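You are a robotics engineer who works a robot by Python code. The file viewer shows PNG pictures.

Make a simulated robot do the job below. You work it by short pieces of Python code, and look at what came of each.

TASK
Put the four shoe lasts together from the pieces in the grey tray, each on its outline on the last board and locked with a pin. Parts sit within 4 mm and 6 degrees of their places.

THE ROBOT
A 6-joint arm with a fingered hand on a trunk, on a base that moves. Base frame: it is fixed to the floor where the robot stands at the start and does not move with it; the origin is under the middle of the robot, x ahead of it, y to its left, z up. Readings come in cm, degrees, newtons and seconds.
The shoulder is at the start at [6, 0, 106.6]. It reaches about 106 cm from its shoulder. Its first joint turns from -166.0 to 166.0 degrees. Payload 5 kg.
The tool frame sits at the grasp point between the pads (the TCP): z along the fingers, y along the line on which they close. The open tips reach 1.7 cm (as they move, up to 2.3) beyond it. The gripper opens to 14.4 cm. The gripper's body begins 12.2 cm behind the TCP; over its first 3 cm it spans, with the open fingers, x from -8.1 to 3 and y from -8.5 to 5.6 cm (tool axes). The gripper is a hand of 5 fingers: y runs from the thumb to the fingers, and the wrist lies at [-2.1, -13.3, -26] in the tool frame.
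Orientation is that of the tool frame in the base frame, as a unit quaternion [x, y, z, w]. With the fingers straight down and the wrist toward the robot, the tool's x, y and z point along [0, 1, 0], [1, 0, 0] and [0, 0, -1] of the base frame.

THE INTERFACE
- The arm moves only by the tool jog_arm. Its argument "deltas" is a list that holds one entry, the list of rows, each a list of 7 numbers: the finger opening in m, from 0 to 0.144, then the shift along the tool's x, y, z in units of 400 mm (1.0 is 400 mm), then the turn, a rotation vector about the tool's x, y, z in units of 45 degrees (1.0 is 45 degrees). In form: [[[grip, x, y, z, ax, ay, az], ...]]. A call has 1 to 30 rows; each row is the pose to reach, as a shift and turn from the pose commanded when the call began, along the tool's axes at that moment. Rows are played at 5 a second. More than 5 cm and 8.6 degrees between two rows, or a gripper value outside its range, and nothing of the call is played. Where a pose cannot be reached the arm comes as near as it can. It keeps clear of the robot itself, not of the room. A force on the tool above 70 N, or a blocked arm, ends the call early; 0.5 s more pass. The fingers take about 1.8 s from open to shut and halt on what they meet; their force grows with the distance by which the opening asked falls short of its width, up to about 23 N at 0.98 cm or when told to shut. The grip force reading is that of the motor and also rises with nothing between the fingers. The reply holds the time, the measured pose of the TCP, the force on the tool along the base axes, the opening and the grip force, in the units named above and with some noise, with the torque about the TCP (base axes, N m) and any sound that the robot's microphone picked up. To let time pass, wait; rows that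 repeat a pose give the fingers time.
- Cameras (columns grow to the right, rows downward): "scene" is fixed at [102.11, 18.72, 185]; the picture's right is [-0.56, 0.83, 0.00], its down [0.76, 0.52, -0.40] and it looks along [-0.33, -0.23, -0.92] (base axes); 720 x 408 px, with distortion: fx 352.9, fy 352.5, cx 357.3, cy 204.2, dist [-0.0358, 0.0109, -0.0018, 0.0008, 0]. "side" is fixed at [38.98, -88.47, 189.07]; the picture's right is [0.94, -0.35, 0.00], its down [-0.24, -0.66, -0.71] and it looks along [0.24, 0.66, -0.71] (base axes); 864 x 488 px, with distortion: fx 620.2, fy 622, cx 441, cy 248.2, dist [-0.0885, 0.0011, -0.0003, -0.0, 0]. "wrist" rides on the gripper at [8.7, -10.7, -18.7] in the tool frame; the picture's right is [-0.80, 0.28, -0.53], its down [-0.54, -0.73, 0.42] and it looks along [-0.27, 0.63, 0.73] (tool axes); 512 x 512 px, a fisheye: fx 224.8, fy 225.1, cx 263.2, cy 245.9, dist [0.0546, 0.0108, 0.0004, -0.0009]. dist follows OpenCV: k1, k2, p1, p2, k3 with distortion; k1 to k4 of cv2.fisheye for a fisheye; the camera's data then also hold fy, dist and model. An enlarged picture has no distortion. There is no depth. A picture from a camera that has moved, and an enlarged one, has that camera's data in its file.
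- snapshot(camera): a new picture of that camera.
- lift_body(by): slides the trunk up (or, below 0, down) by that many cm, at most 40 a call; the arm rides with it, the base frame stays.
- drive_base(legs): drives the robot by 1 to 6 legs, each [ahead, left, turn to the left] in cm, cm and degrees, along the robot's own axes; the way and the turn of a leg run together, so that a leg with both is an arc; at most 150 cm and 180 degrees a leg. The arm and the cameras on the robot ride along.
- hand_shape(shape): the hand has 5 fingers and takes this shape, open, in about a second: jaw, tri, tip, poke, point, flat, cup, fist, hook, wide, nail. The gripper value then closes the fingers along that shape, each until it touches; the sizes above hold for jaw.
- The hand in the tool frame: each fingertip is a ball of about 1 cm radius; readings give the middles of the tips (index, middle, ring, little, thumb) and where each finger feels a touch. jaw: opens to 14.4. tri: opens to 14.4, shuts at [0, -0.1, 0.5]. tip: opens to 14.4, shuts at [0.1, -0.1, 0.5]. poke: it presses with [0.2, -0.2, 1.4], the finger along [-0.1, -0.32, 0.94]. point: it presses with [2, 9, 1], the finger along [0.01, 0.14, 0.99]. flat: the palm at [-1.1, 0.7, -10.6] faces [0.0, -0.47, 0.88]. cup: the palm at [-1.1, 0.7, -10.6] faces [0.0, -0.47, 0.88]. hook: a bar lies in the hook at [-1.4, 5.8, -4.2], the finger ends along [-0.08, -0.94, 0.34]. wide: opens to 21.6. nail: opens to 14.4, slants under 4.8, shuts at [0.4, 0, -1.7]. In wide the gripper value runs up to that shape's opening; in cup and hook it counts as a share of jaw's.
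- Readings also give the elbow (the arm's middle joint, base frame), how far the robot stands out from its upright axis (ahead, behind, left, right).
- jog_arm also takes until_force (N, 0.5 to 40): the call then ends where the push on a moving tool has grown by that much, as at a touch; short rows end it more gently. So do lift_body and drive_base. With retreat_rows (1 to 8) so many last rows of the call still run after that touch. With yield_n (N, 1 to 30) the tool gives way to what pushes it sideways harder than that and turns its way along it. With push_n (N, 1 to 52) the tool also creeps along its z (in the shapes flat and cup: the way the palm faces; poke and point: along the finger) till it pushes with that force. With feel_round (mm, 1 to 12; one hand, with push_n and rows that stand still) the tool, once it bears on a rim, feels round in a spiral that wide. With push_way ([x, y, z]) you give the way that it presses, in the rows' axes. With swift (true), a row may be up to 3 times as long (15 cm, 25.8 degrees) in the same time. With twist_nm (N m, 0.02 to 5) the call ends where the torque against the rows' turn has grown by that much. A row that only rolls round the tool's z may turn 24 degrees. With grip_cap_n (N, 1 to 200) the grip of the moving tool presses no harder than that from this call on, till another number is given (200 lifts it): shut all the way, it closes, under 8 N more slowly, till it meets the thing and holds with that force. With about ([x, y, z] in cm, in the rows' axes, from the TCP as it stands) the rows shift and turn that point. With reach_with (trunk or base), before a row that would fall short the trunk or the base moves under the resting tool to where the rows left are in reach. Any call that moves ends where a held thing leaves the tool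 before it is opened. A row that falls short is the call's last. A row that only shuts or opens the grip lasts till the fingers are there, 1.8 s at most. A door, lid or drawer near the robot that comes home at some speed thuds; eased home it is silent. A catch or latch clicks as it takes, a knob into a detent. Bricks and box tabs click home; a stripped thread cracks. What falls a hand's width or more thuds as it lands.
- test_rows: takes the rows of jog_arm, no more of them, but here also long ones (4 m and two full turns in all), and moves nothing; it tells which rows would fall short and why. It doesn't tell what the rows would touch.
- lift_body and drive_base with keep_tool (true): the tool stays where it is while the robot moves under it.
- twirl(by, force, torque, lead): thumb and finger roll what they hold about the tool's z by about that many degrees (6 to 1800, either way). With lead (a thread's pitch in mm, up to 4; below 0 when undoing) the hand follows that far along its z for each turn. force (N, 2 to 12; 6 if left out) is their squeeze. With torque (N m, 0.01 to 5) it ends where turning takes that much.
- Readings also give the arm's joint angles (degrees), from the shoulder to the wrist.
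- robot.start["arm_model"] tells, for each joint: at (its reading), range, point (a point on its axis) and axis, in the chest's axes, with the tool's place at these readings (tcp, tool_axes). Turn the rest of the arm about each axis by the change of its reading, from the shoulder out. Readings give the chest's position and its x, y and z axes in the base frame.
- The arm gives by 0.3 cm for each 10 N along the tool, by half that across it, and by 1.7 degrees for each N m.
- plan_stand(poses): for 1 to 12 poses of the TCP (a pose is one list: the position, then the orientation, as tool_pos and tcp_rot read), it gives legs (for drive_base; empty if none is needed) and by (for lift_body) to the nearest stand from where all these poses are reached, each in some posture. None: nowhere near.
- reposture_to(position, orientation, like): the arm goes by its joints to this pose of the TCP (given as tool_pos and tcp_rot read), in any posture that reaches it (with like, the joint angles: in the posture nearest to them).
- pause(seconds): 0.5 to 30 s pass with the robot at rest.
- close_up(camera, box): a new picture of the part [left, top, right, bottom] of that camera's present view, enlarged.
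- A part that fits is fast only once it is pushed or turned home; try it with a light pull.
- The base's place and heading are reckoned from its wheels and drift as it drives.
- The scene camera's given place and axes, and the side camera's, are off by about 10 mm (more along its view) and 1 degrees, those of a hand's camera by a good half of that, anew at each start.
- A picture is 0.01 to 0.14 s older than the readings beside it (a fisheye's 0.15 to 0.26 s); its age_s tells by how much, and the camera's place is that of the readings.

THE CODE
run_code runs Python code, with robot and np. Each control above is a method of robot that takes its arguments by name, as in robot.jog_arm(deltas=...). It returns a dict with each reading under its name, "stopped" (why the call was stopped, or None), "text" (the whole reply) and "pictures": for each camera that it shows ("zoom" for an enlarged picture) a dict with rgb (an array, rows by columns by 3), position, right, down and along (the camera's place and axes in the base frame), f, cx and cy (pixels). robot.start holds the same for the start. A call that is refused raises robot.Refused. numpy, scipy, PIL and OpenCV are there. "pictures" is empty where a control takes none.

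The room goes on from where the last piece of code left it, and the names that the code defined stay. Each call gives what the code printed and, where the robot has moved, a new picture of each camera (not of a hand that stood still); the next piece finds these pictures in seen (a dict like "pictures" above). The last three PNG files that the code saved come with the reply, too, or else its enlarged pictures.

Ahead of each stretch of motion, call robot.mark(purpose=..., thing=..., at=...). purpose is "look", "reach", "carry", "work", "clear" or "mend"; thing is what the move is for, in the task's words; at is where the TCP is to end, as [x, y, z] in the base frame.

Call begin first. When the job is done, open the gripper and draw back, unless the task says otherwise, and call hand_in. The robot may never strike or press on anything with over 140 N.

Request:
begin()

```text
The code runs in /workdir/runs/start0.
t: 0.0
tool_pos: [53.29, 7.92, 113.22]
tcp_rot: [0.707, 0.707, 0.0, 0.0]
force: [-0.4, 0.7, 0.0]
moment: [-0.01, 0.02, 0.0]
opening: 14.36
grasp_force: 0.1
shape: jaw
fingertips: [[0.89, 8.11, 0.51], [-1.58, 8.18, 0.63], [-3.87, 8.32, -0.06], [-6.11, 8.01, -2.58], [0.02, -8.3, 0.29]]
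joint angles: [-9.5, -17.4, 0.0, 115.8, -21.9, 52.7, -0.7]
elbow: [-1.01, -0.97, 141.46]
trunk travel left (down, up): [-47.5, 11.5]
robot x, y, heading: [0.03, -0.08, 0.1]
stands out: [64.0, 31.9, 31.9, 31.9]
chest position: [0.03, 0.1, 106.63]
chest axes: [[1.0, 0.0, -0.0004], [0.0, 1.0, -0.0005], [0.0004, 0.0005, 1.0]]
at 0 s; pictures: scene, wrist, side
```

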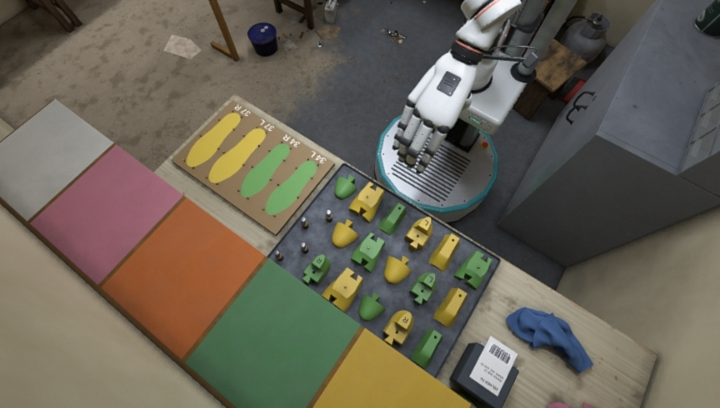

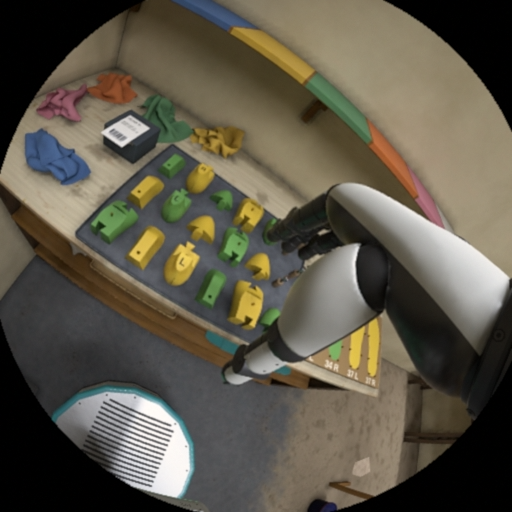

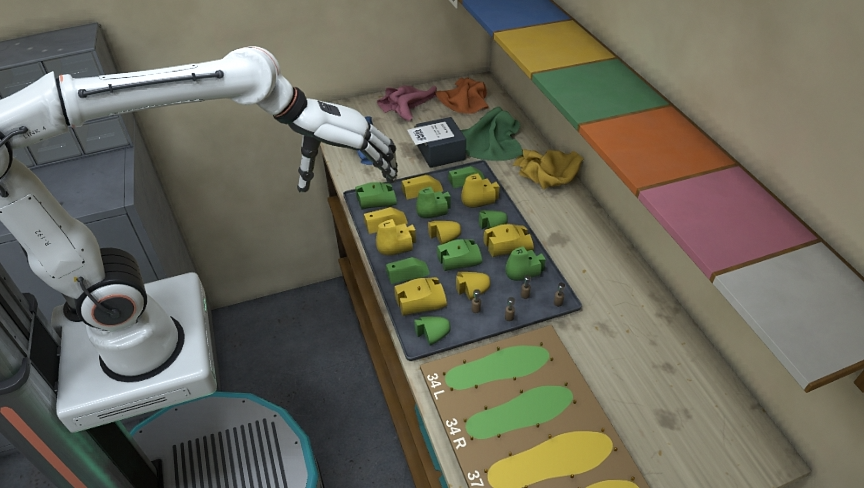

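```python
from PIL import Image
import cv2, json
print(robot.start.keys())
print(robot.start['arm_model'])
for k,v in robot.start['pictures'].items():
    print(k, {a:(b if a!='rgb' else b.shape) for a,b in v.items()})
r=robot.close_up(camera='side', box=[330,150,600,370])
print(r['text']); 
z=r['pictures']['zoom']; print({a:(b if a!='rgb' else b.shape) for a,b in z.items()})
r2=robot.close_up(camera='scene', box=[260,150,510,400])
r3=robot.close_up(camera='scene', box=[160,80,350,250])
```

```text
dict_keys(['stopped', 'text', 't', 'tool_pos', 'tcp_rot', 'force', 'moment', 'opening', 'grasp_force', 'shape', 'fingertips', 'joint angles', 'elbow', 'trunk travel left (down, up)', 'robot x, y, heading', 'stands out', 'chest position', 'chest axes', 'pictures', 'arm_model'])
{'at': [-9.45, -17.35, 0.0, 115.8, -21.88, 52.69, -0.7], 'range': [[-164.0, 164.0], [-84.0, 118.0], [0.0, 0.0], [2.0, 147.0], [-164.0, 164.0], [-164.0, 164.0], [-172.0, 172.0]], 'point': [[5.97, -0.05, -17.14], [5.96, -0.06, 0.03], [2.83, -0.58, 10.15], [-0.77, -1.19, 34.95], [12.6, 1.03, 36.9], [39.82, 5.57, 32.82], [44.04, 5.57, 27.23]], 'axis': [[0.0004, 0.0005, -1.0], [-0.1642, 0.9864, 0.0005], [0.0, 0.0, 0.0], [-0.1642, 0.9864, 0.0005], [0.9758, 0.1625, -0.1464], [0.3094, 0.8663, -0.3921], [0.6022, 0.0009, -0.7984]], 'slides': [False, False, False, False, False, False, False], 'tcp': [53.17, 7.73, 6.81], 'tool_axes': [[-0.0002, 1.0, 0.001], [1.0, 0.0002, 0.0005], [0.0005, 0.001, -1.0]]}
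scene {'position': array([102.11,  18.72, 185.  ]), 'right': array([-0.5643,  0.8256,  0.    ]), 'down': array([ 0.7566,  0.5171, -0.4003]), 'along': array([-0.3305, -0.2259, -0.9164]), 'f': 352.9, 'cx': 357.3, 'cy': 204.2, 'fy': 352.5, 'dist': array([-0.0358,  0.0109, -0.0018,  0.0008,  0.    ]), 'model': 'radial', 'age_s': 0.115, 'rgb': (408, 720, 3)}
wrist {'position': array([ 42.57,  16.61, 132.02]), 'right': array([ 0.2838, -0.7955,  0.5354]), 'down': array([-0.7253, -0.5433, -0.4228]), 'along': array([ 0.6272, -0.2683, -0.7312]), 'f': 224.8, 'cx': 263.2, 'cy': 245.9, 'fy': 225.1, 'dist': array([ 0.0546,  0.0108,  0.0004, -0.0009]), 'model': 'fisheye', 'age_s': 0.182, 'rgb': (512, 512, 3)}
side {'position': array([ 38.98, -88.47, 189.07]), 'right': array([ 0.9383, -0.3458,  0.    ]), 'down': array([-0.2442, -0.6626, -0.7081]), 'along': array([ 0.2449,  0.6644, -0.7061]), 'f': 620.2, 'cx': 441.0, 'cy': 248.2, 'fy': 622.0, 'dist': array([-0.0885,  0.0011, -0.0003, -0.    ,  0.    ]), 'model': 'radial', 'age_s': 0.129, 'rgb': (488, 864, 3)}
2.20 times; it has an f, cx and cy of its own
{'position': array([ 38.98, -88.47, 189.07]), 'right': array([ 0.9383, -0.3458,  0.    ]), 'down': array([-0.2442, -0.6626, -0.7081]), 'along': array([ 0.2449,  0.6644, -0.7061]), 'f': 1363.0, 'cx': 378.3, 'cy': 216.7, 'age_s': 0.129, 'rgb': (486, 864, 3)}
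at 0 s; pictures: 002_zoom.png, 003_zoom.png, 004_zoom.png
```

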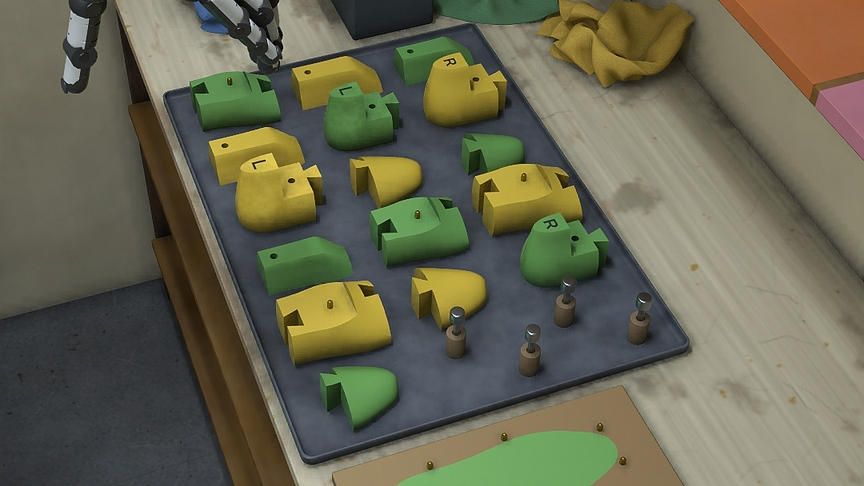

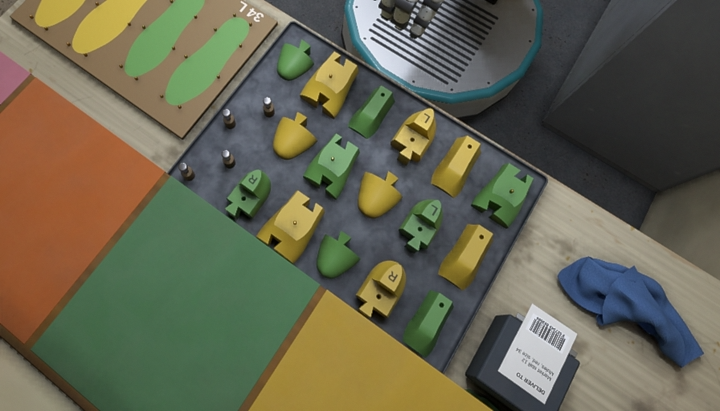

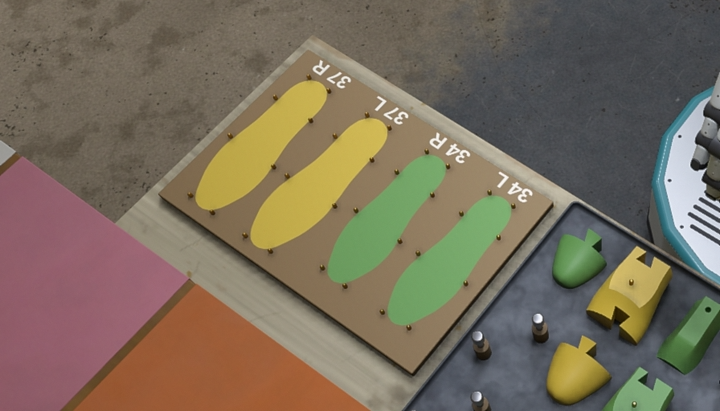

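```python
Z={}
def zoom(cam,box,name=None):
    r=robot.close_up(camera=cam, box=box)
    z=r['pictures']['zoom']
    if name: Z[name]=z
    return z
zoom('side',[345,165,489,246],'s1')
zoom('side',[370,235,514,350],'s2')
zoom('side',[440,200,584,281],'s3')
```

```text
at 0 s; pictures: 005_zoom.png, 006_zoom.png, 007_zoom.png
```

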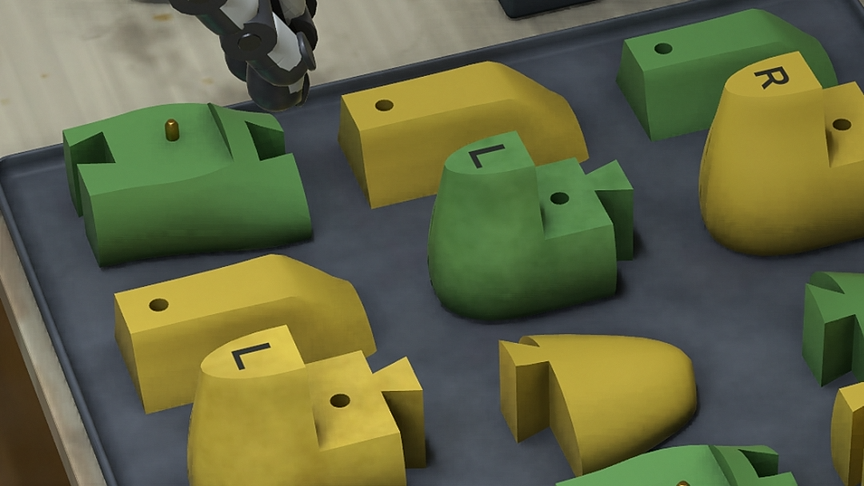

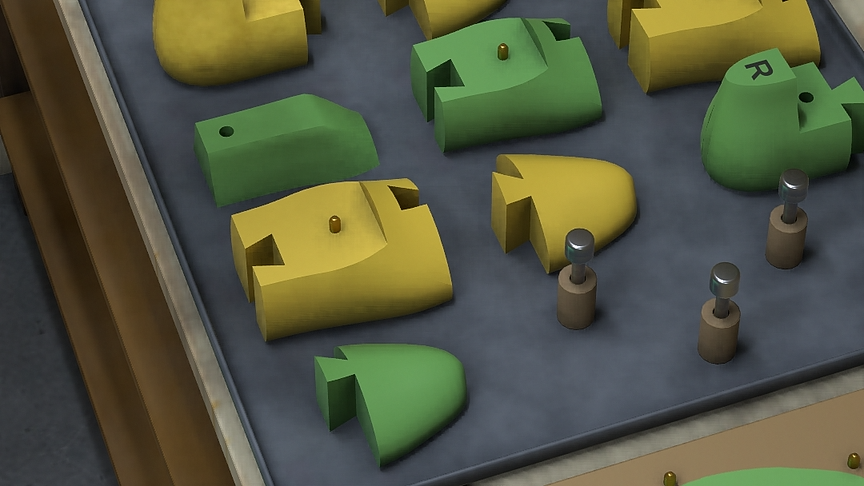

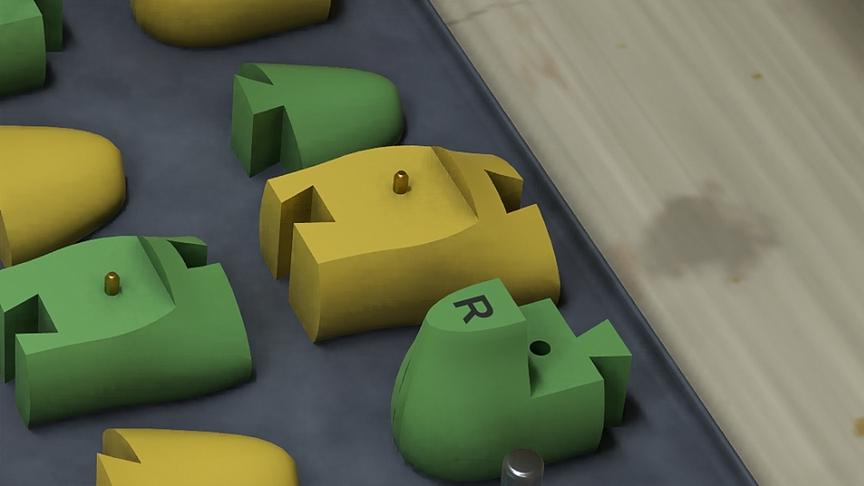

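```python
import os, pickle
def mosaic(cam, box, mag=6.0):
    P=robot.start['pictures'][cam]
    H,W=P['rgb'].shape[:2]
    tw,th=W/mag,H/mag
    F=P['f']*mag
    tiles=[]
    xs=np.arange(box[0],box[2]-tw*0.15,tw*0.85); ys=np.arange(box[1],box[3]-th*0.15,th*0.85)
    for y in ys:
        for x in xs:
            x0=min(x,W-tw); y0=min(y,H-th)
            z=robot.close_up(camera=cam, box=[float(x0),float(y0),float(x0+tw),float(y0+th)])['pictures']['zoom']
            tiles.append(z)
    # common frame
    u0=min((0-t['cx'])*F/t['f'] for t in tiles); u1=max((t['rgb'].shape[1]-t['cx'])*F/t['f'] for t in tiles)
    v0=min((0-t['cy'])*F/t['f'] for t in tiles); v1=max((t['rgb'].shape[0]-t['cy'])*F/t['f'] for t in tiles)
    Wm,Hm=int(u1-u0),int(v1-v0)
    acc=np.zeros((Hm,Wm,3),np.float32); wt=np.zeros((Hm,Wm),np.float32)
    for t in tiles:
        s=F/t['f']
        M=np.array([[s,0,-t['cx']*s-u0],[0,s,-t['cy']*s-v0]])
        h,w=t['rgb'].shape[:2]
        yy,xx=np.mgrid[0:h,0:w]
        w_=np.clip(np.minimum(np.minimum(xx,w-1-xx),np.minimum(yy,h-1-yy))-1,0,30).astype(np.float32)
        a=cv2.warpAffine(t['rgb'].astype(np.float32),M,(Wm,Hm),flags=cv2.INTER_CUBIC)
        b=cv2.warpAffine(w_,M,(Wm,Hm))
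        acc+=a*b[...,None]; wt+=b
    img=np.clip(acc/np.maximum(wt,1e-6)[...,None],0,255).astype(np.uint8)
    return dict(rgb=img,f=F,cx=-u0,cy=-v0,position=P['position'].copy(),right=P['right'].copy(),down=P['down'].copy(),along=P['along'].copy(),fs=[t['f'] for t in tiles])
MS=mosaic('scene',[160,80,520,400])
MD=mosaic('side',[335,150,670,488])
print(MS['rgb'].shape,MS['f'],MS['cx'],MS['cy'],set(MS['fs']))
print(MD['rgb'].shape,MD['f'],MD['cx'],MD['cy'],set(MD['fs']))
Image.fromarray(MS['rgb']).save('ms.png'); Image.fromarray(MD['rgb']).save('md.png')
print(os.getcwd())
```

```text
(2012, 2625, 3) 2117.3999999999996 1217.3085077951 756.9602611218567 {2051.5, 2056.4, 2060.9, 2065.2, 2066.2, 2068.0, 2069.4, 2070.8, 2073.6, 2077.9, 2098.8, 2100.9, 2103.8, 2105.3, 2106.7, 2108.2, 2111.1, 2018.1, 2020.5, 2037.1}
(2088, 2422, 3) 3721.2000000000003 655.8766751247805 603.1655334114889 {3586.3, 3639.4, 3686.2, 3593.2, 3690.1, 3436.0, 3693.0, 3698.0, 3605.1, 3670.4, 3574.3, 3513.1, 3706.0, 3549.4, 3582.6}
/workdir/runs/start0
at 0 s; pictures: none, as the robot has not moved
```

View /workdir/runs/start0/ms.png

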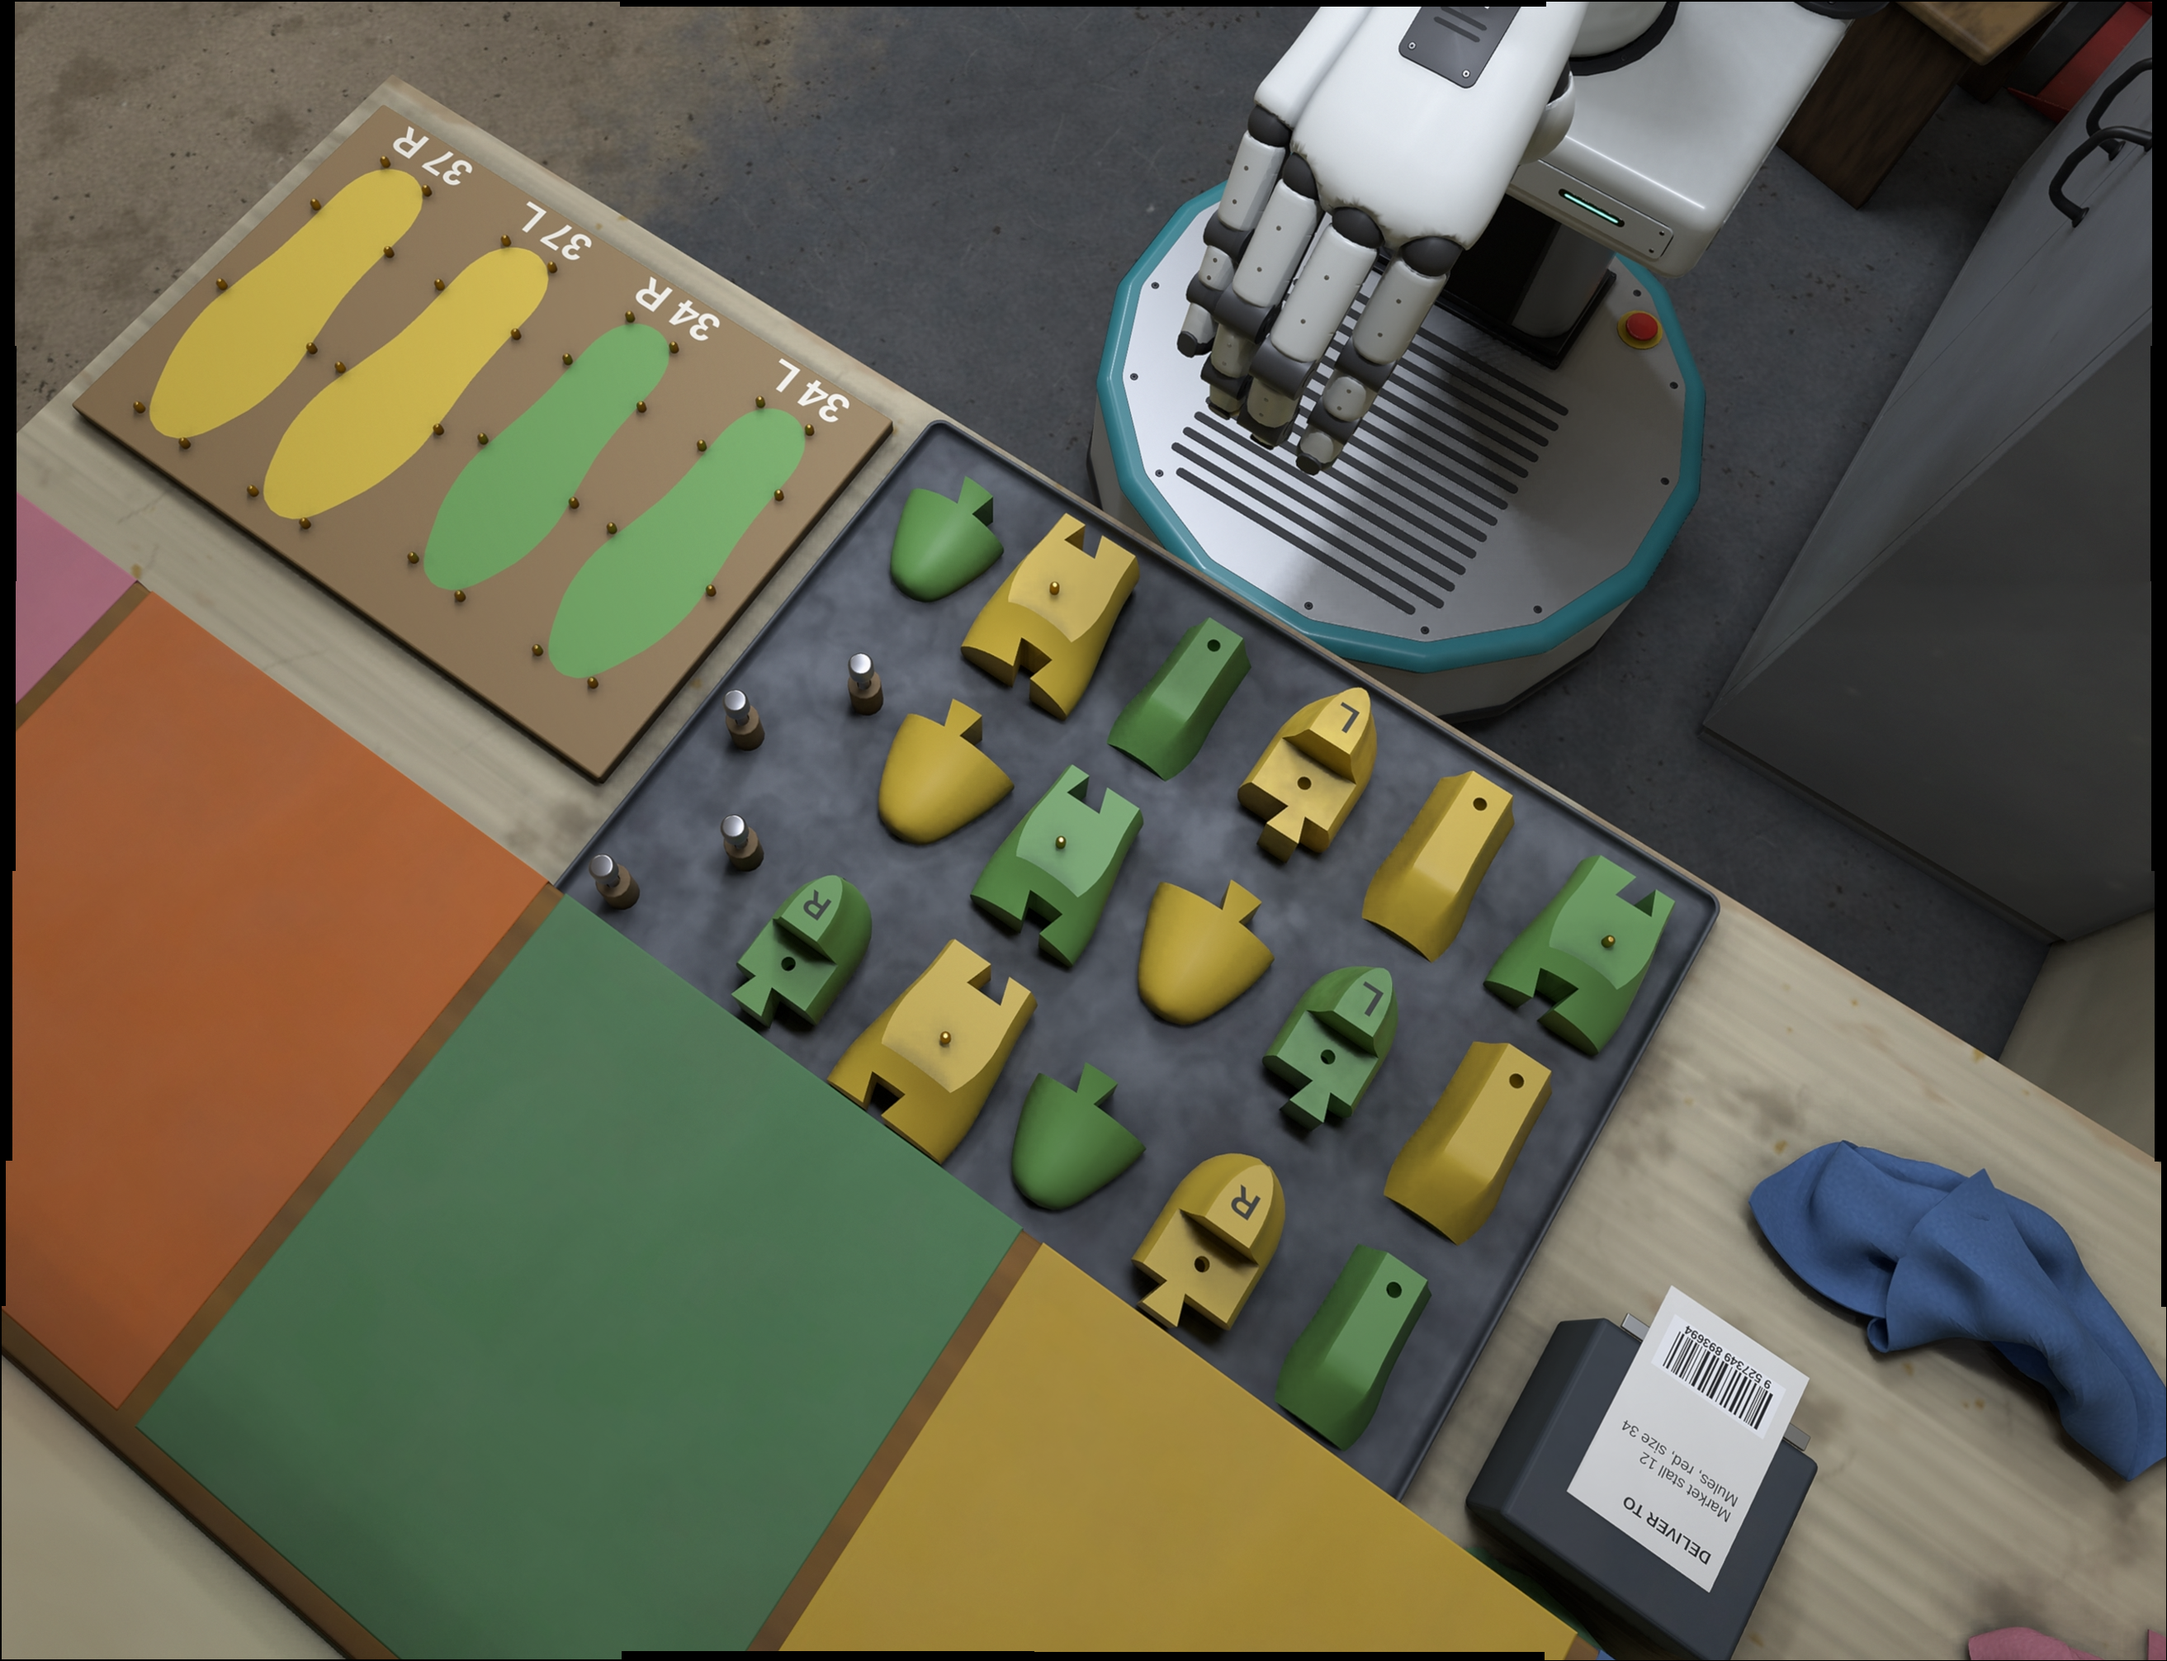

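View /workdir/runs/start0/md.png

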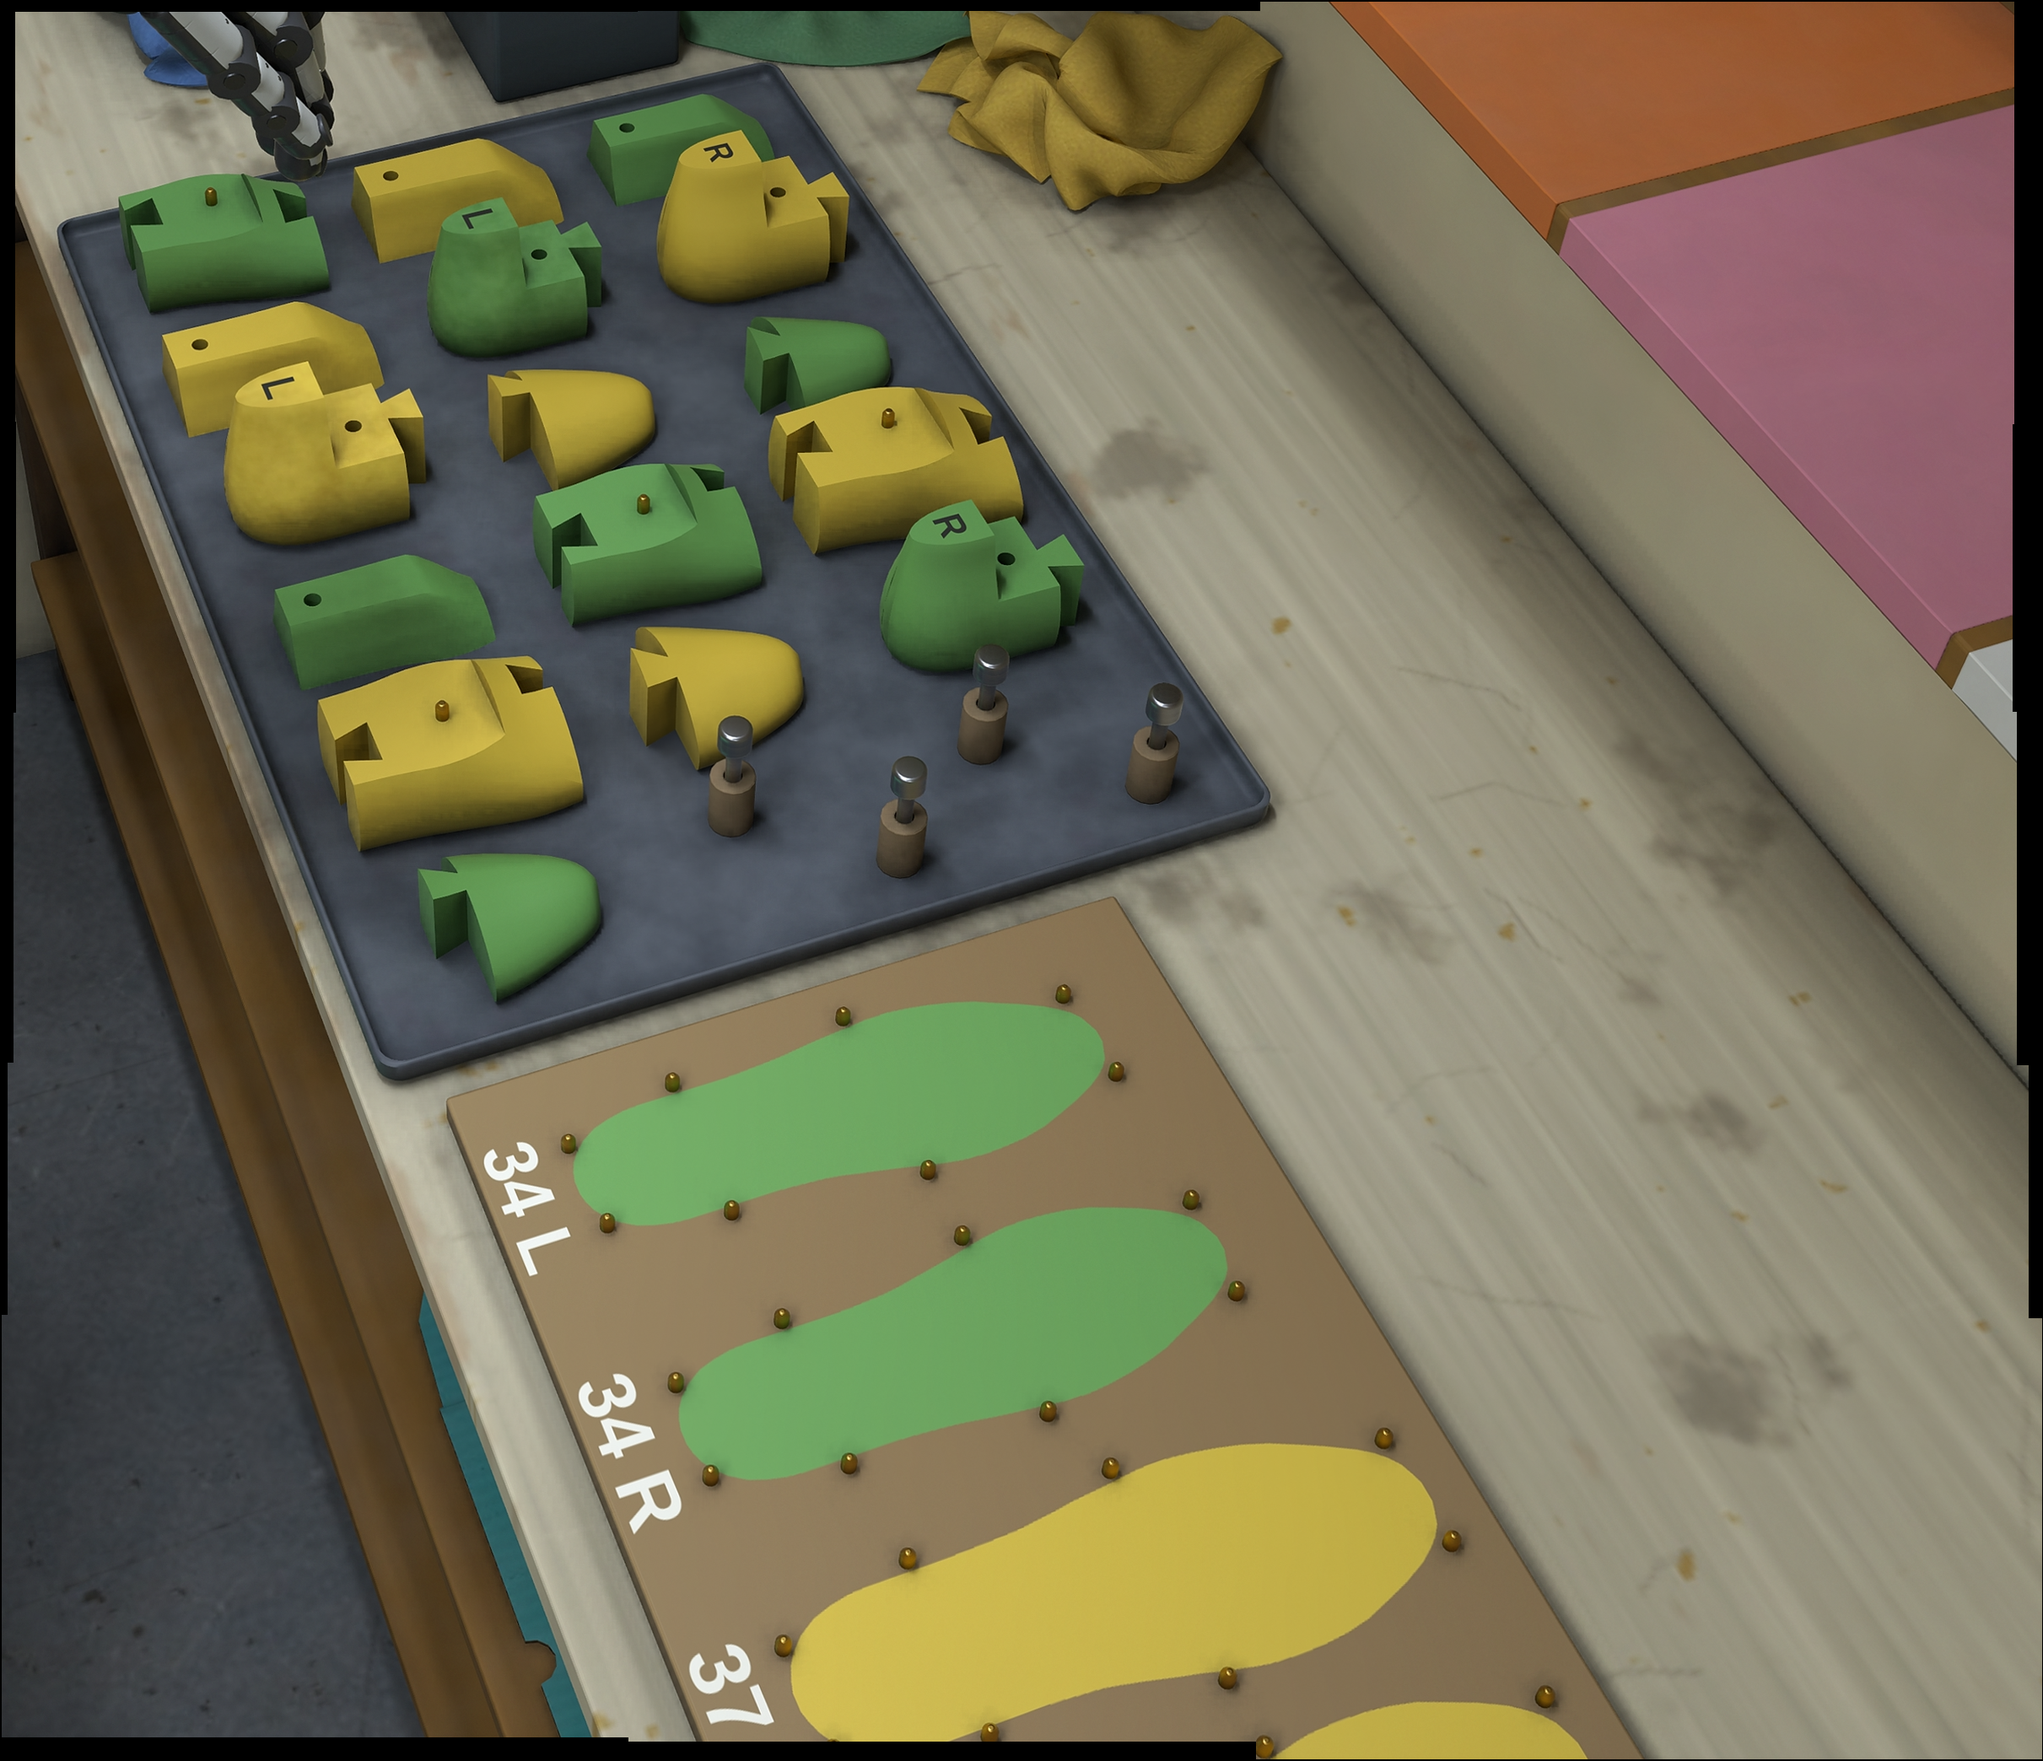

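```python
from scipy.spatial.transform import Rotation as Rot
from scipy.optimize import least_squares
ks=2625/2192; kd=2422/2072
pairs={
'gcA':((1227,652),(317,608)),'ycA':((1497,813),(203,349)),'ycB':((1534,1093),(396,178)),'gcB':((1410,1304),(635,129)),
'yhL':((1319,792),(358,432)),'ghL':((1343,1069),(546,258)),'yhR':((1215,1279),(789,195)),'ghR':((797,974),(1020,567)),
'p1':((870,671),(745,738)),'p2':((743,708),(922,779)),'p3':((741,835),(1005,664)),'p4':((608,875),(1181,705)),
'a0':((819,435),(576,1160)),'a1':((769,406),(616,1240)),'a2':((788,501),(682,1097)),'a3':((710,451),(742,1227)),'a4':((719,597),(855,1030)),'a5':((618,534),(941,1186)),'a6':((599,691),(1078,1008)),'a7':((543,657),(1132,1086)),
'b0':((681,351),(685,1402)),'b1':((637,320),(720,1496)),'b2':((649,411),(793,1337)),'b3':((574,363),(861,1484)),'b4':((580,509),(976,1253)),'b5':((488,443),(1063,1431)),'b6':((465,603),(1208,1216)),'b7':((418,564),(1254,1309)),
'c0':((558,270),(794,1668)),'c2':((521,338),(921,1580)),'c4':((443,434),(1126,1489)),'c5':((344,371),(1245,1701)),'c6':((308,529),(1404,1458)),'c7':((255,496),(1472,1563)),'d6':((186,448),(1567,1720)),
'dyA':((1066,595),(448,720)),'dgA':((1073,852),(653,511)),'dyB':((956,1050),(901,424)),'dgB':((1627,952),(214,199)),
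}
def Rcam(c): 
    R=np.array([c['right'],c['down'],c['along']]); U,_,V=np.linalg.svd(R); return U@V
def ray(c,uv,R=None):
    R=Rcam(c) if R is None else R
    d=R.T@np.array([(uv[0]-c['cx'])/c['f'],(uv[1]-c['cy'])/c['f'],1.]); return d/np.linalg.norm(d)
def tri(os_,ds):
    A=np.zeros((3,3));b=np.zeros(3)
    for o,d in zip(os_,ds):
        M=np.eye(3)-np.outer(d,d);A+=M;b+=M@o
    X=np.linalg.solve(A,b)
    e=[np.linalg.norm(np.cross(X-o,d)) for o,d in zip(os_,ds)]
    return X,max(e)
cv=lambda p,k:((p[0]+.5)*k-.5,(p[1]+.5)*k-.5)
for n,(a,b) in pairs.items():
    X,e=tri([MS['position'],MD['position']],[ray(MS,cv(a,ks)),ray(MD,cv(b,kd))])
    print(n,X.round(2),round(e,2))
```

```text
gcA [61.63  5.59 87.84] 0.62
ycA [61.52 23.61 87.98] 0.63
ycB [74.22 32.74 87.86] 0.56
gcB [87.15 32.55 87.54] 0.48
yhL [66.46 14.61 88.85] 0.59
ghL [78.99 23.63 88.38] 0.51
yhR [91.89 23.57 88.66] 0.45
ghR [91.37 -3.65 88.53] 0.39
p1 [ 75.31 -10.33  90.73] 0.47
p2 [ 81.19 -14.93  90.78] 0.41
p3 [ 87.16 -10.38  90.71] 0.36
p4 [ 93.03 -15.    90.68] 0.3
a0 [ 62.74 -24.11  86.2 ] 0.55
a1 [ 62.88 -28.01  86.33] 0.54
a2 [ 67.61 -22.86  86.18] 0.52
a3 [ 67.56 -29.11  86.26] 0.49
a4 [ 75.24 -22.31  86.15] 0.45
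a5 [ 75.36 -30.13  86.27] 0.39
a6 [ 84.09 -24.41  86.05] 0.34
a7 [ 84.31 -28.57  86.2 ] 0.33
b0 [ 62.82 -35.21  86.46] 0.48
b1 [ 62.61 -39.05  86.55] 0.47
b2 [ 67.49 -34.11  86.39] 0.48
b3 [ 67.44 -40.35  86.51] 0.43
b4 [ 75.35 -33.23  86.27] 0.39
b5 [ 75.04 -41.    86.5 ] 0.36
b6 [ 84.25 -34.84  86.26] 0.31
b7 [ 83.9  -38.97  86.34] 0.31
c0 [ 62.55 -45.78  86.73] 0.44
c2 [ 67.92 -44.38  86.6 ] 0.39
c4 [ 76.13 -43.79  86.5 ] 0.32
c5 [ 76.25 -52.09  86.72] 0.28
c6 [ 85.93 -46.16  86.49] 0.24
c7 [ 86.07 -50.45  86.56] 0.19
d6 [ 86.03 -56.4   86.7 ] 0.16
dyA [64.51 -4.01 89.45] 0.56
dgA [77.27  5.02 88.88] 0.53
dyB [89.94  6.   89.15] 0.43
dgB [64.89 33.25 88.81] 0.61
at 0 s; pictures: none, as the robot has not moved
```

```python
zoom('scene',[380,60,490,175],'hand_s0')
zoom('side',[280,85,410,200],'hand_d0')
zoom('wrist',[70,130,330,350],'w0')
for k in ['hand_s0','hand_d0','w0']:
    print({a:(b if a!='rgb' else b.shape) for a,b in Z[k].items()})
```

```text
{'position': array([102.11,  18.72, 185.  ]), 'right': array([-0.5643,  0.8256,  0.    ]), 'down': array([ 0.7566,  0.5171, -0.4003]), 'along': array([-0.3305, -0.2259, -0.9164]), 'f': 1250.8, 'cx': 82.8, 'cy': 514.9, 'age_s': 0.115, 'rgb': (411, 720, 3)}
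{'position': array([ 38.98, -88.47, 189.07]), 'right': array([ 0.9383, -0.3458,  0.    ]), 'down': array([-0.2442, -0.6626, -0.7081]), 'along': array([ 0.2449,  0.6644, -0.7061]), 'f': 2586.6, 'cx': 836.5, 'cy': 686.9, 'age_s': 0.129, 'rgb': (486, 864, 3)}
{'position': array([ 42.57,  16.61, 132.02]), 'right': array([ 0.2838, -0.7955,  0.5354]), 'down': array([-0.7253, -0.5433, -0.4228]), 'along': array([ 0.6272, -0.2683, -0.7312]), 'f': 336.3, 'cx': 401.0, 'cy': 270.2, 'age_s': 0.182, 'rgb': (512, 512, 3)}
at 0 s; pictures: 047_zoom.png, 048_zoom.png, 049_zoom.png
```

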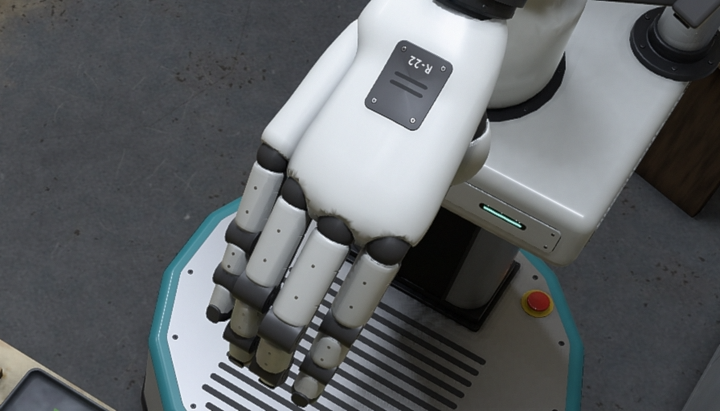

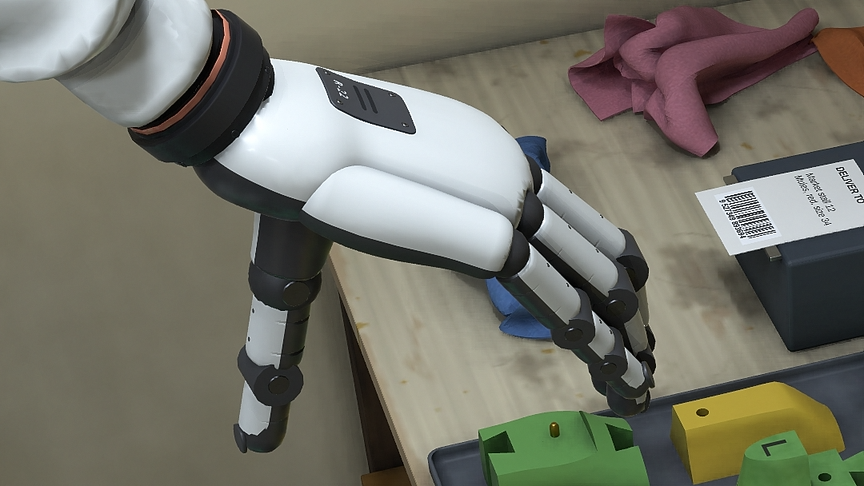

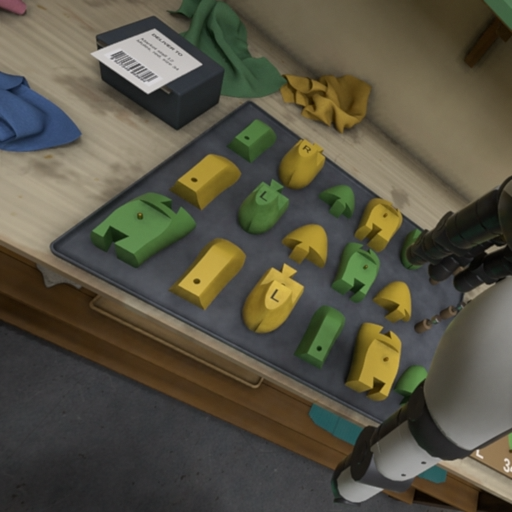

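```python
def proj(c,X,R=None,o=None):
    R=Rcam(c) if R is None else R; o=c['position'] if o is None else o
    p=(np.atleast_2d(X)-o)@R.T
    return np.c_[c['f']*p[:,0]/p[:,2]+c['cx'],c['f']*p[:,1]/p[:,2]+c['cy']]
st0=robot.start
def tips_world(st):
    return np.array(st['tool_pos'])+Rot.from_quat(st['tcp_rot']).apply(np.array(st['fingertips']))
HS0=mosaic('scene',[370,55,480,170]); HD0=mosaic('side',[285,85,410,200])
for nm,c in (('hs',HS0),('hd',HD0)):
    im=c['rgb'].copy()
    T=tips_world(st0)
    for X,p in zip(T,proj(c,T)):
        d=(X-c['position'])@c['along']
        cv2.circle(im,tuple(np.round(p).astype(int)),int(c['f']/d),(255,0,0),1)
    Image.fromarray(im).save(nm+'.png'); print(im.shape)
```

```text
(763, 726, 3)
(911, 883, 3)
at 0 s; pictures: hs.png, hd.png
```

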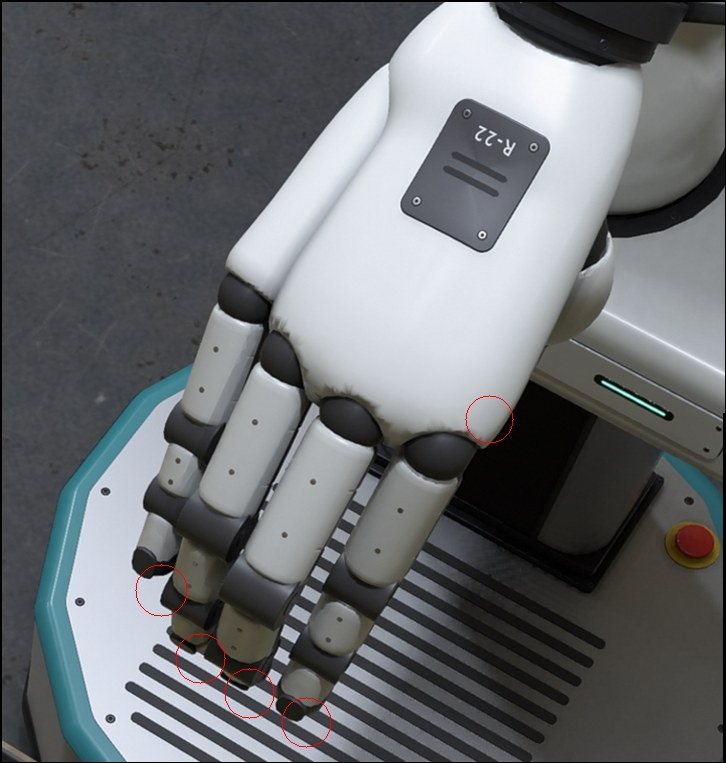

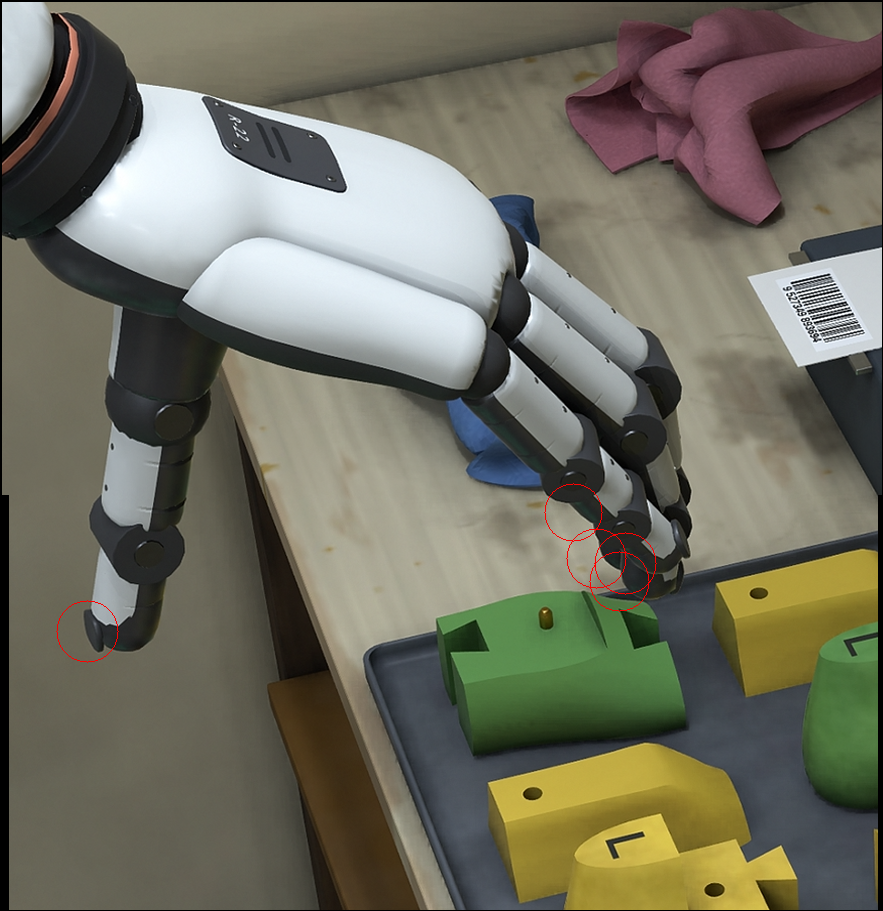

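```python
def wmosaic(box,mag=4.0,F=1100,st=None):
    W=512; tw=W/mag
    tiles=[]
    for y in np.arange(box[1],box[3]-tw*0.15,tw*0.8):
        for x in np.arange(box[0],box[2]-tw*0.15,tw*0.8):
            x0=min(x,W-tw); y0=min(y,W-tw)
            tiles.append(robot.close_up(camera='wrist', box=[float(x0),float(y0),float(x0+tw),float(y0+tw)])['pictures']['zoom'])
    return stitch(tiles,F)
def stitch(tiles,F):
    u0=min((0-t['cx'])*F/t['f'] for t in tiles); u1=max((t['rgb'].shape[1]-t['cx'])*F/t['f'] for t in tiles)
    v0=min((0-t['cy'])*F/t['f'] for t in tiles); v1=max((t['rgb'].shape[0]-t['cy'])*F/t['f'] for t in tiles)
    Wm,Hm=int(u1-u0),int(v1-v0)
    acc=np.zeros((Hm,Wm,3),np.float32); wt=np.zeros((Hm,Wm),np.float32)
    for t in tiles:
        s=F/t['f']
        M=np.array([[s,0,-t['cx']*s-u0],[0,s,-t['cy']*s-v0]])
        h,w=t['rgb'].shape[:2]
        yy,xx=np.mgrid[0:h,0:w]
        w_=np.clip(np.minimum(np.minimum(xx,w-1-xx),np.minimum(yy,h-1-yy))-1,0,30).astype(np.float32)
        a=cv2.warpAffine(t['rgb'].astype(np.float32),M,(Wm,Hm),flags=cv2.INTER_CUBIC)
        b=cv2.warpAffine(w_,M,(Wm,Hm))
        acc+=a*b[...,None]; wt+=b
    img=np.clip(acc/np.maximum(wt,1e-6)[...,None],0,255).astype(np.uint8)
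    t=tiles[0]
    return dict(rgb=img,f=F,cx=-u0,cy=-v0,position=np.mean([t['position'] for t in tiles],0),right=np.mean([t['right'] for t in tiles],0),down=np.mean([t['down'] for t in tiles],0),along=np.mean([t['along'] for t in tiles],0))
MW0=wmosaic([85,140,390,385],mag=5,F=1000)
print(MW0['rgb'].shape, MW0['position'])
Image.fromarray(MW0['rgb']).save('mw.png')
```

```text
(1720, 2240, 3) [ 42.57  16.61 132.02]
at 0 s; pictures: none, as the robot has not moved
```

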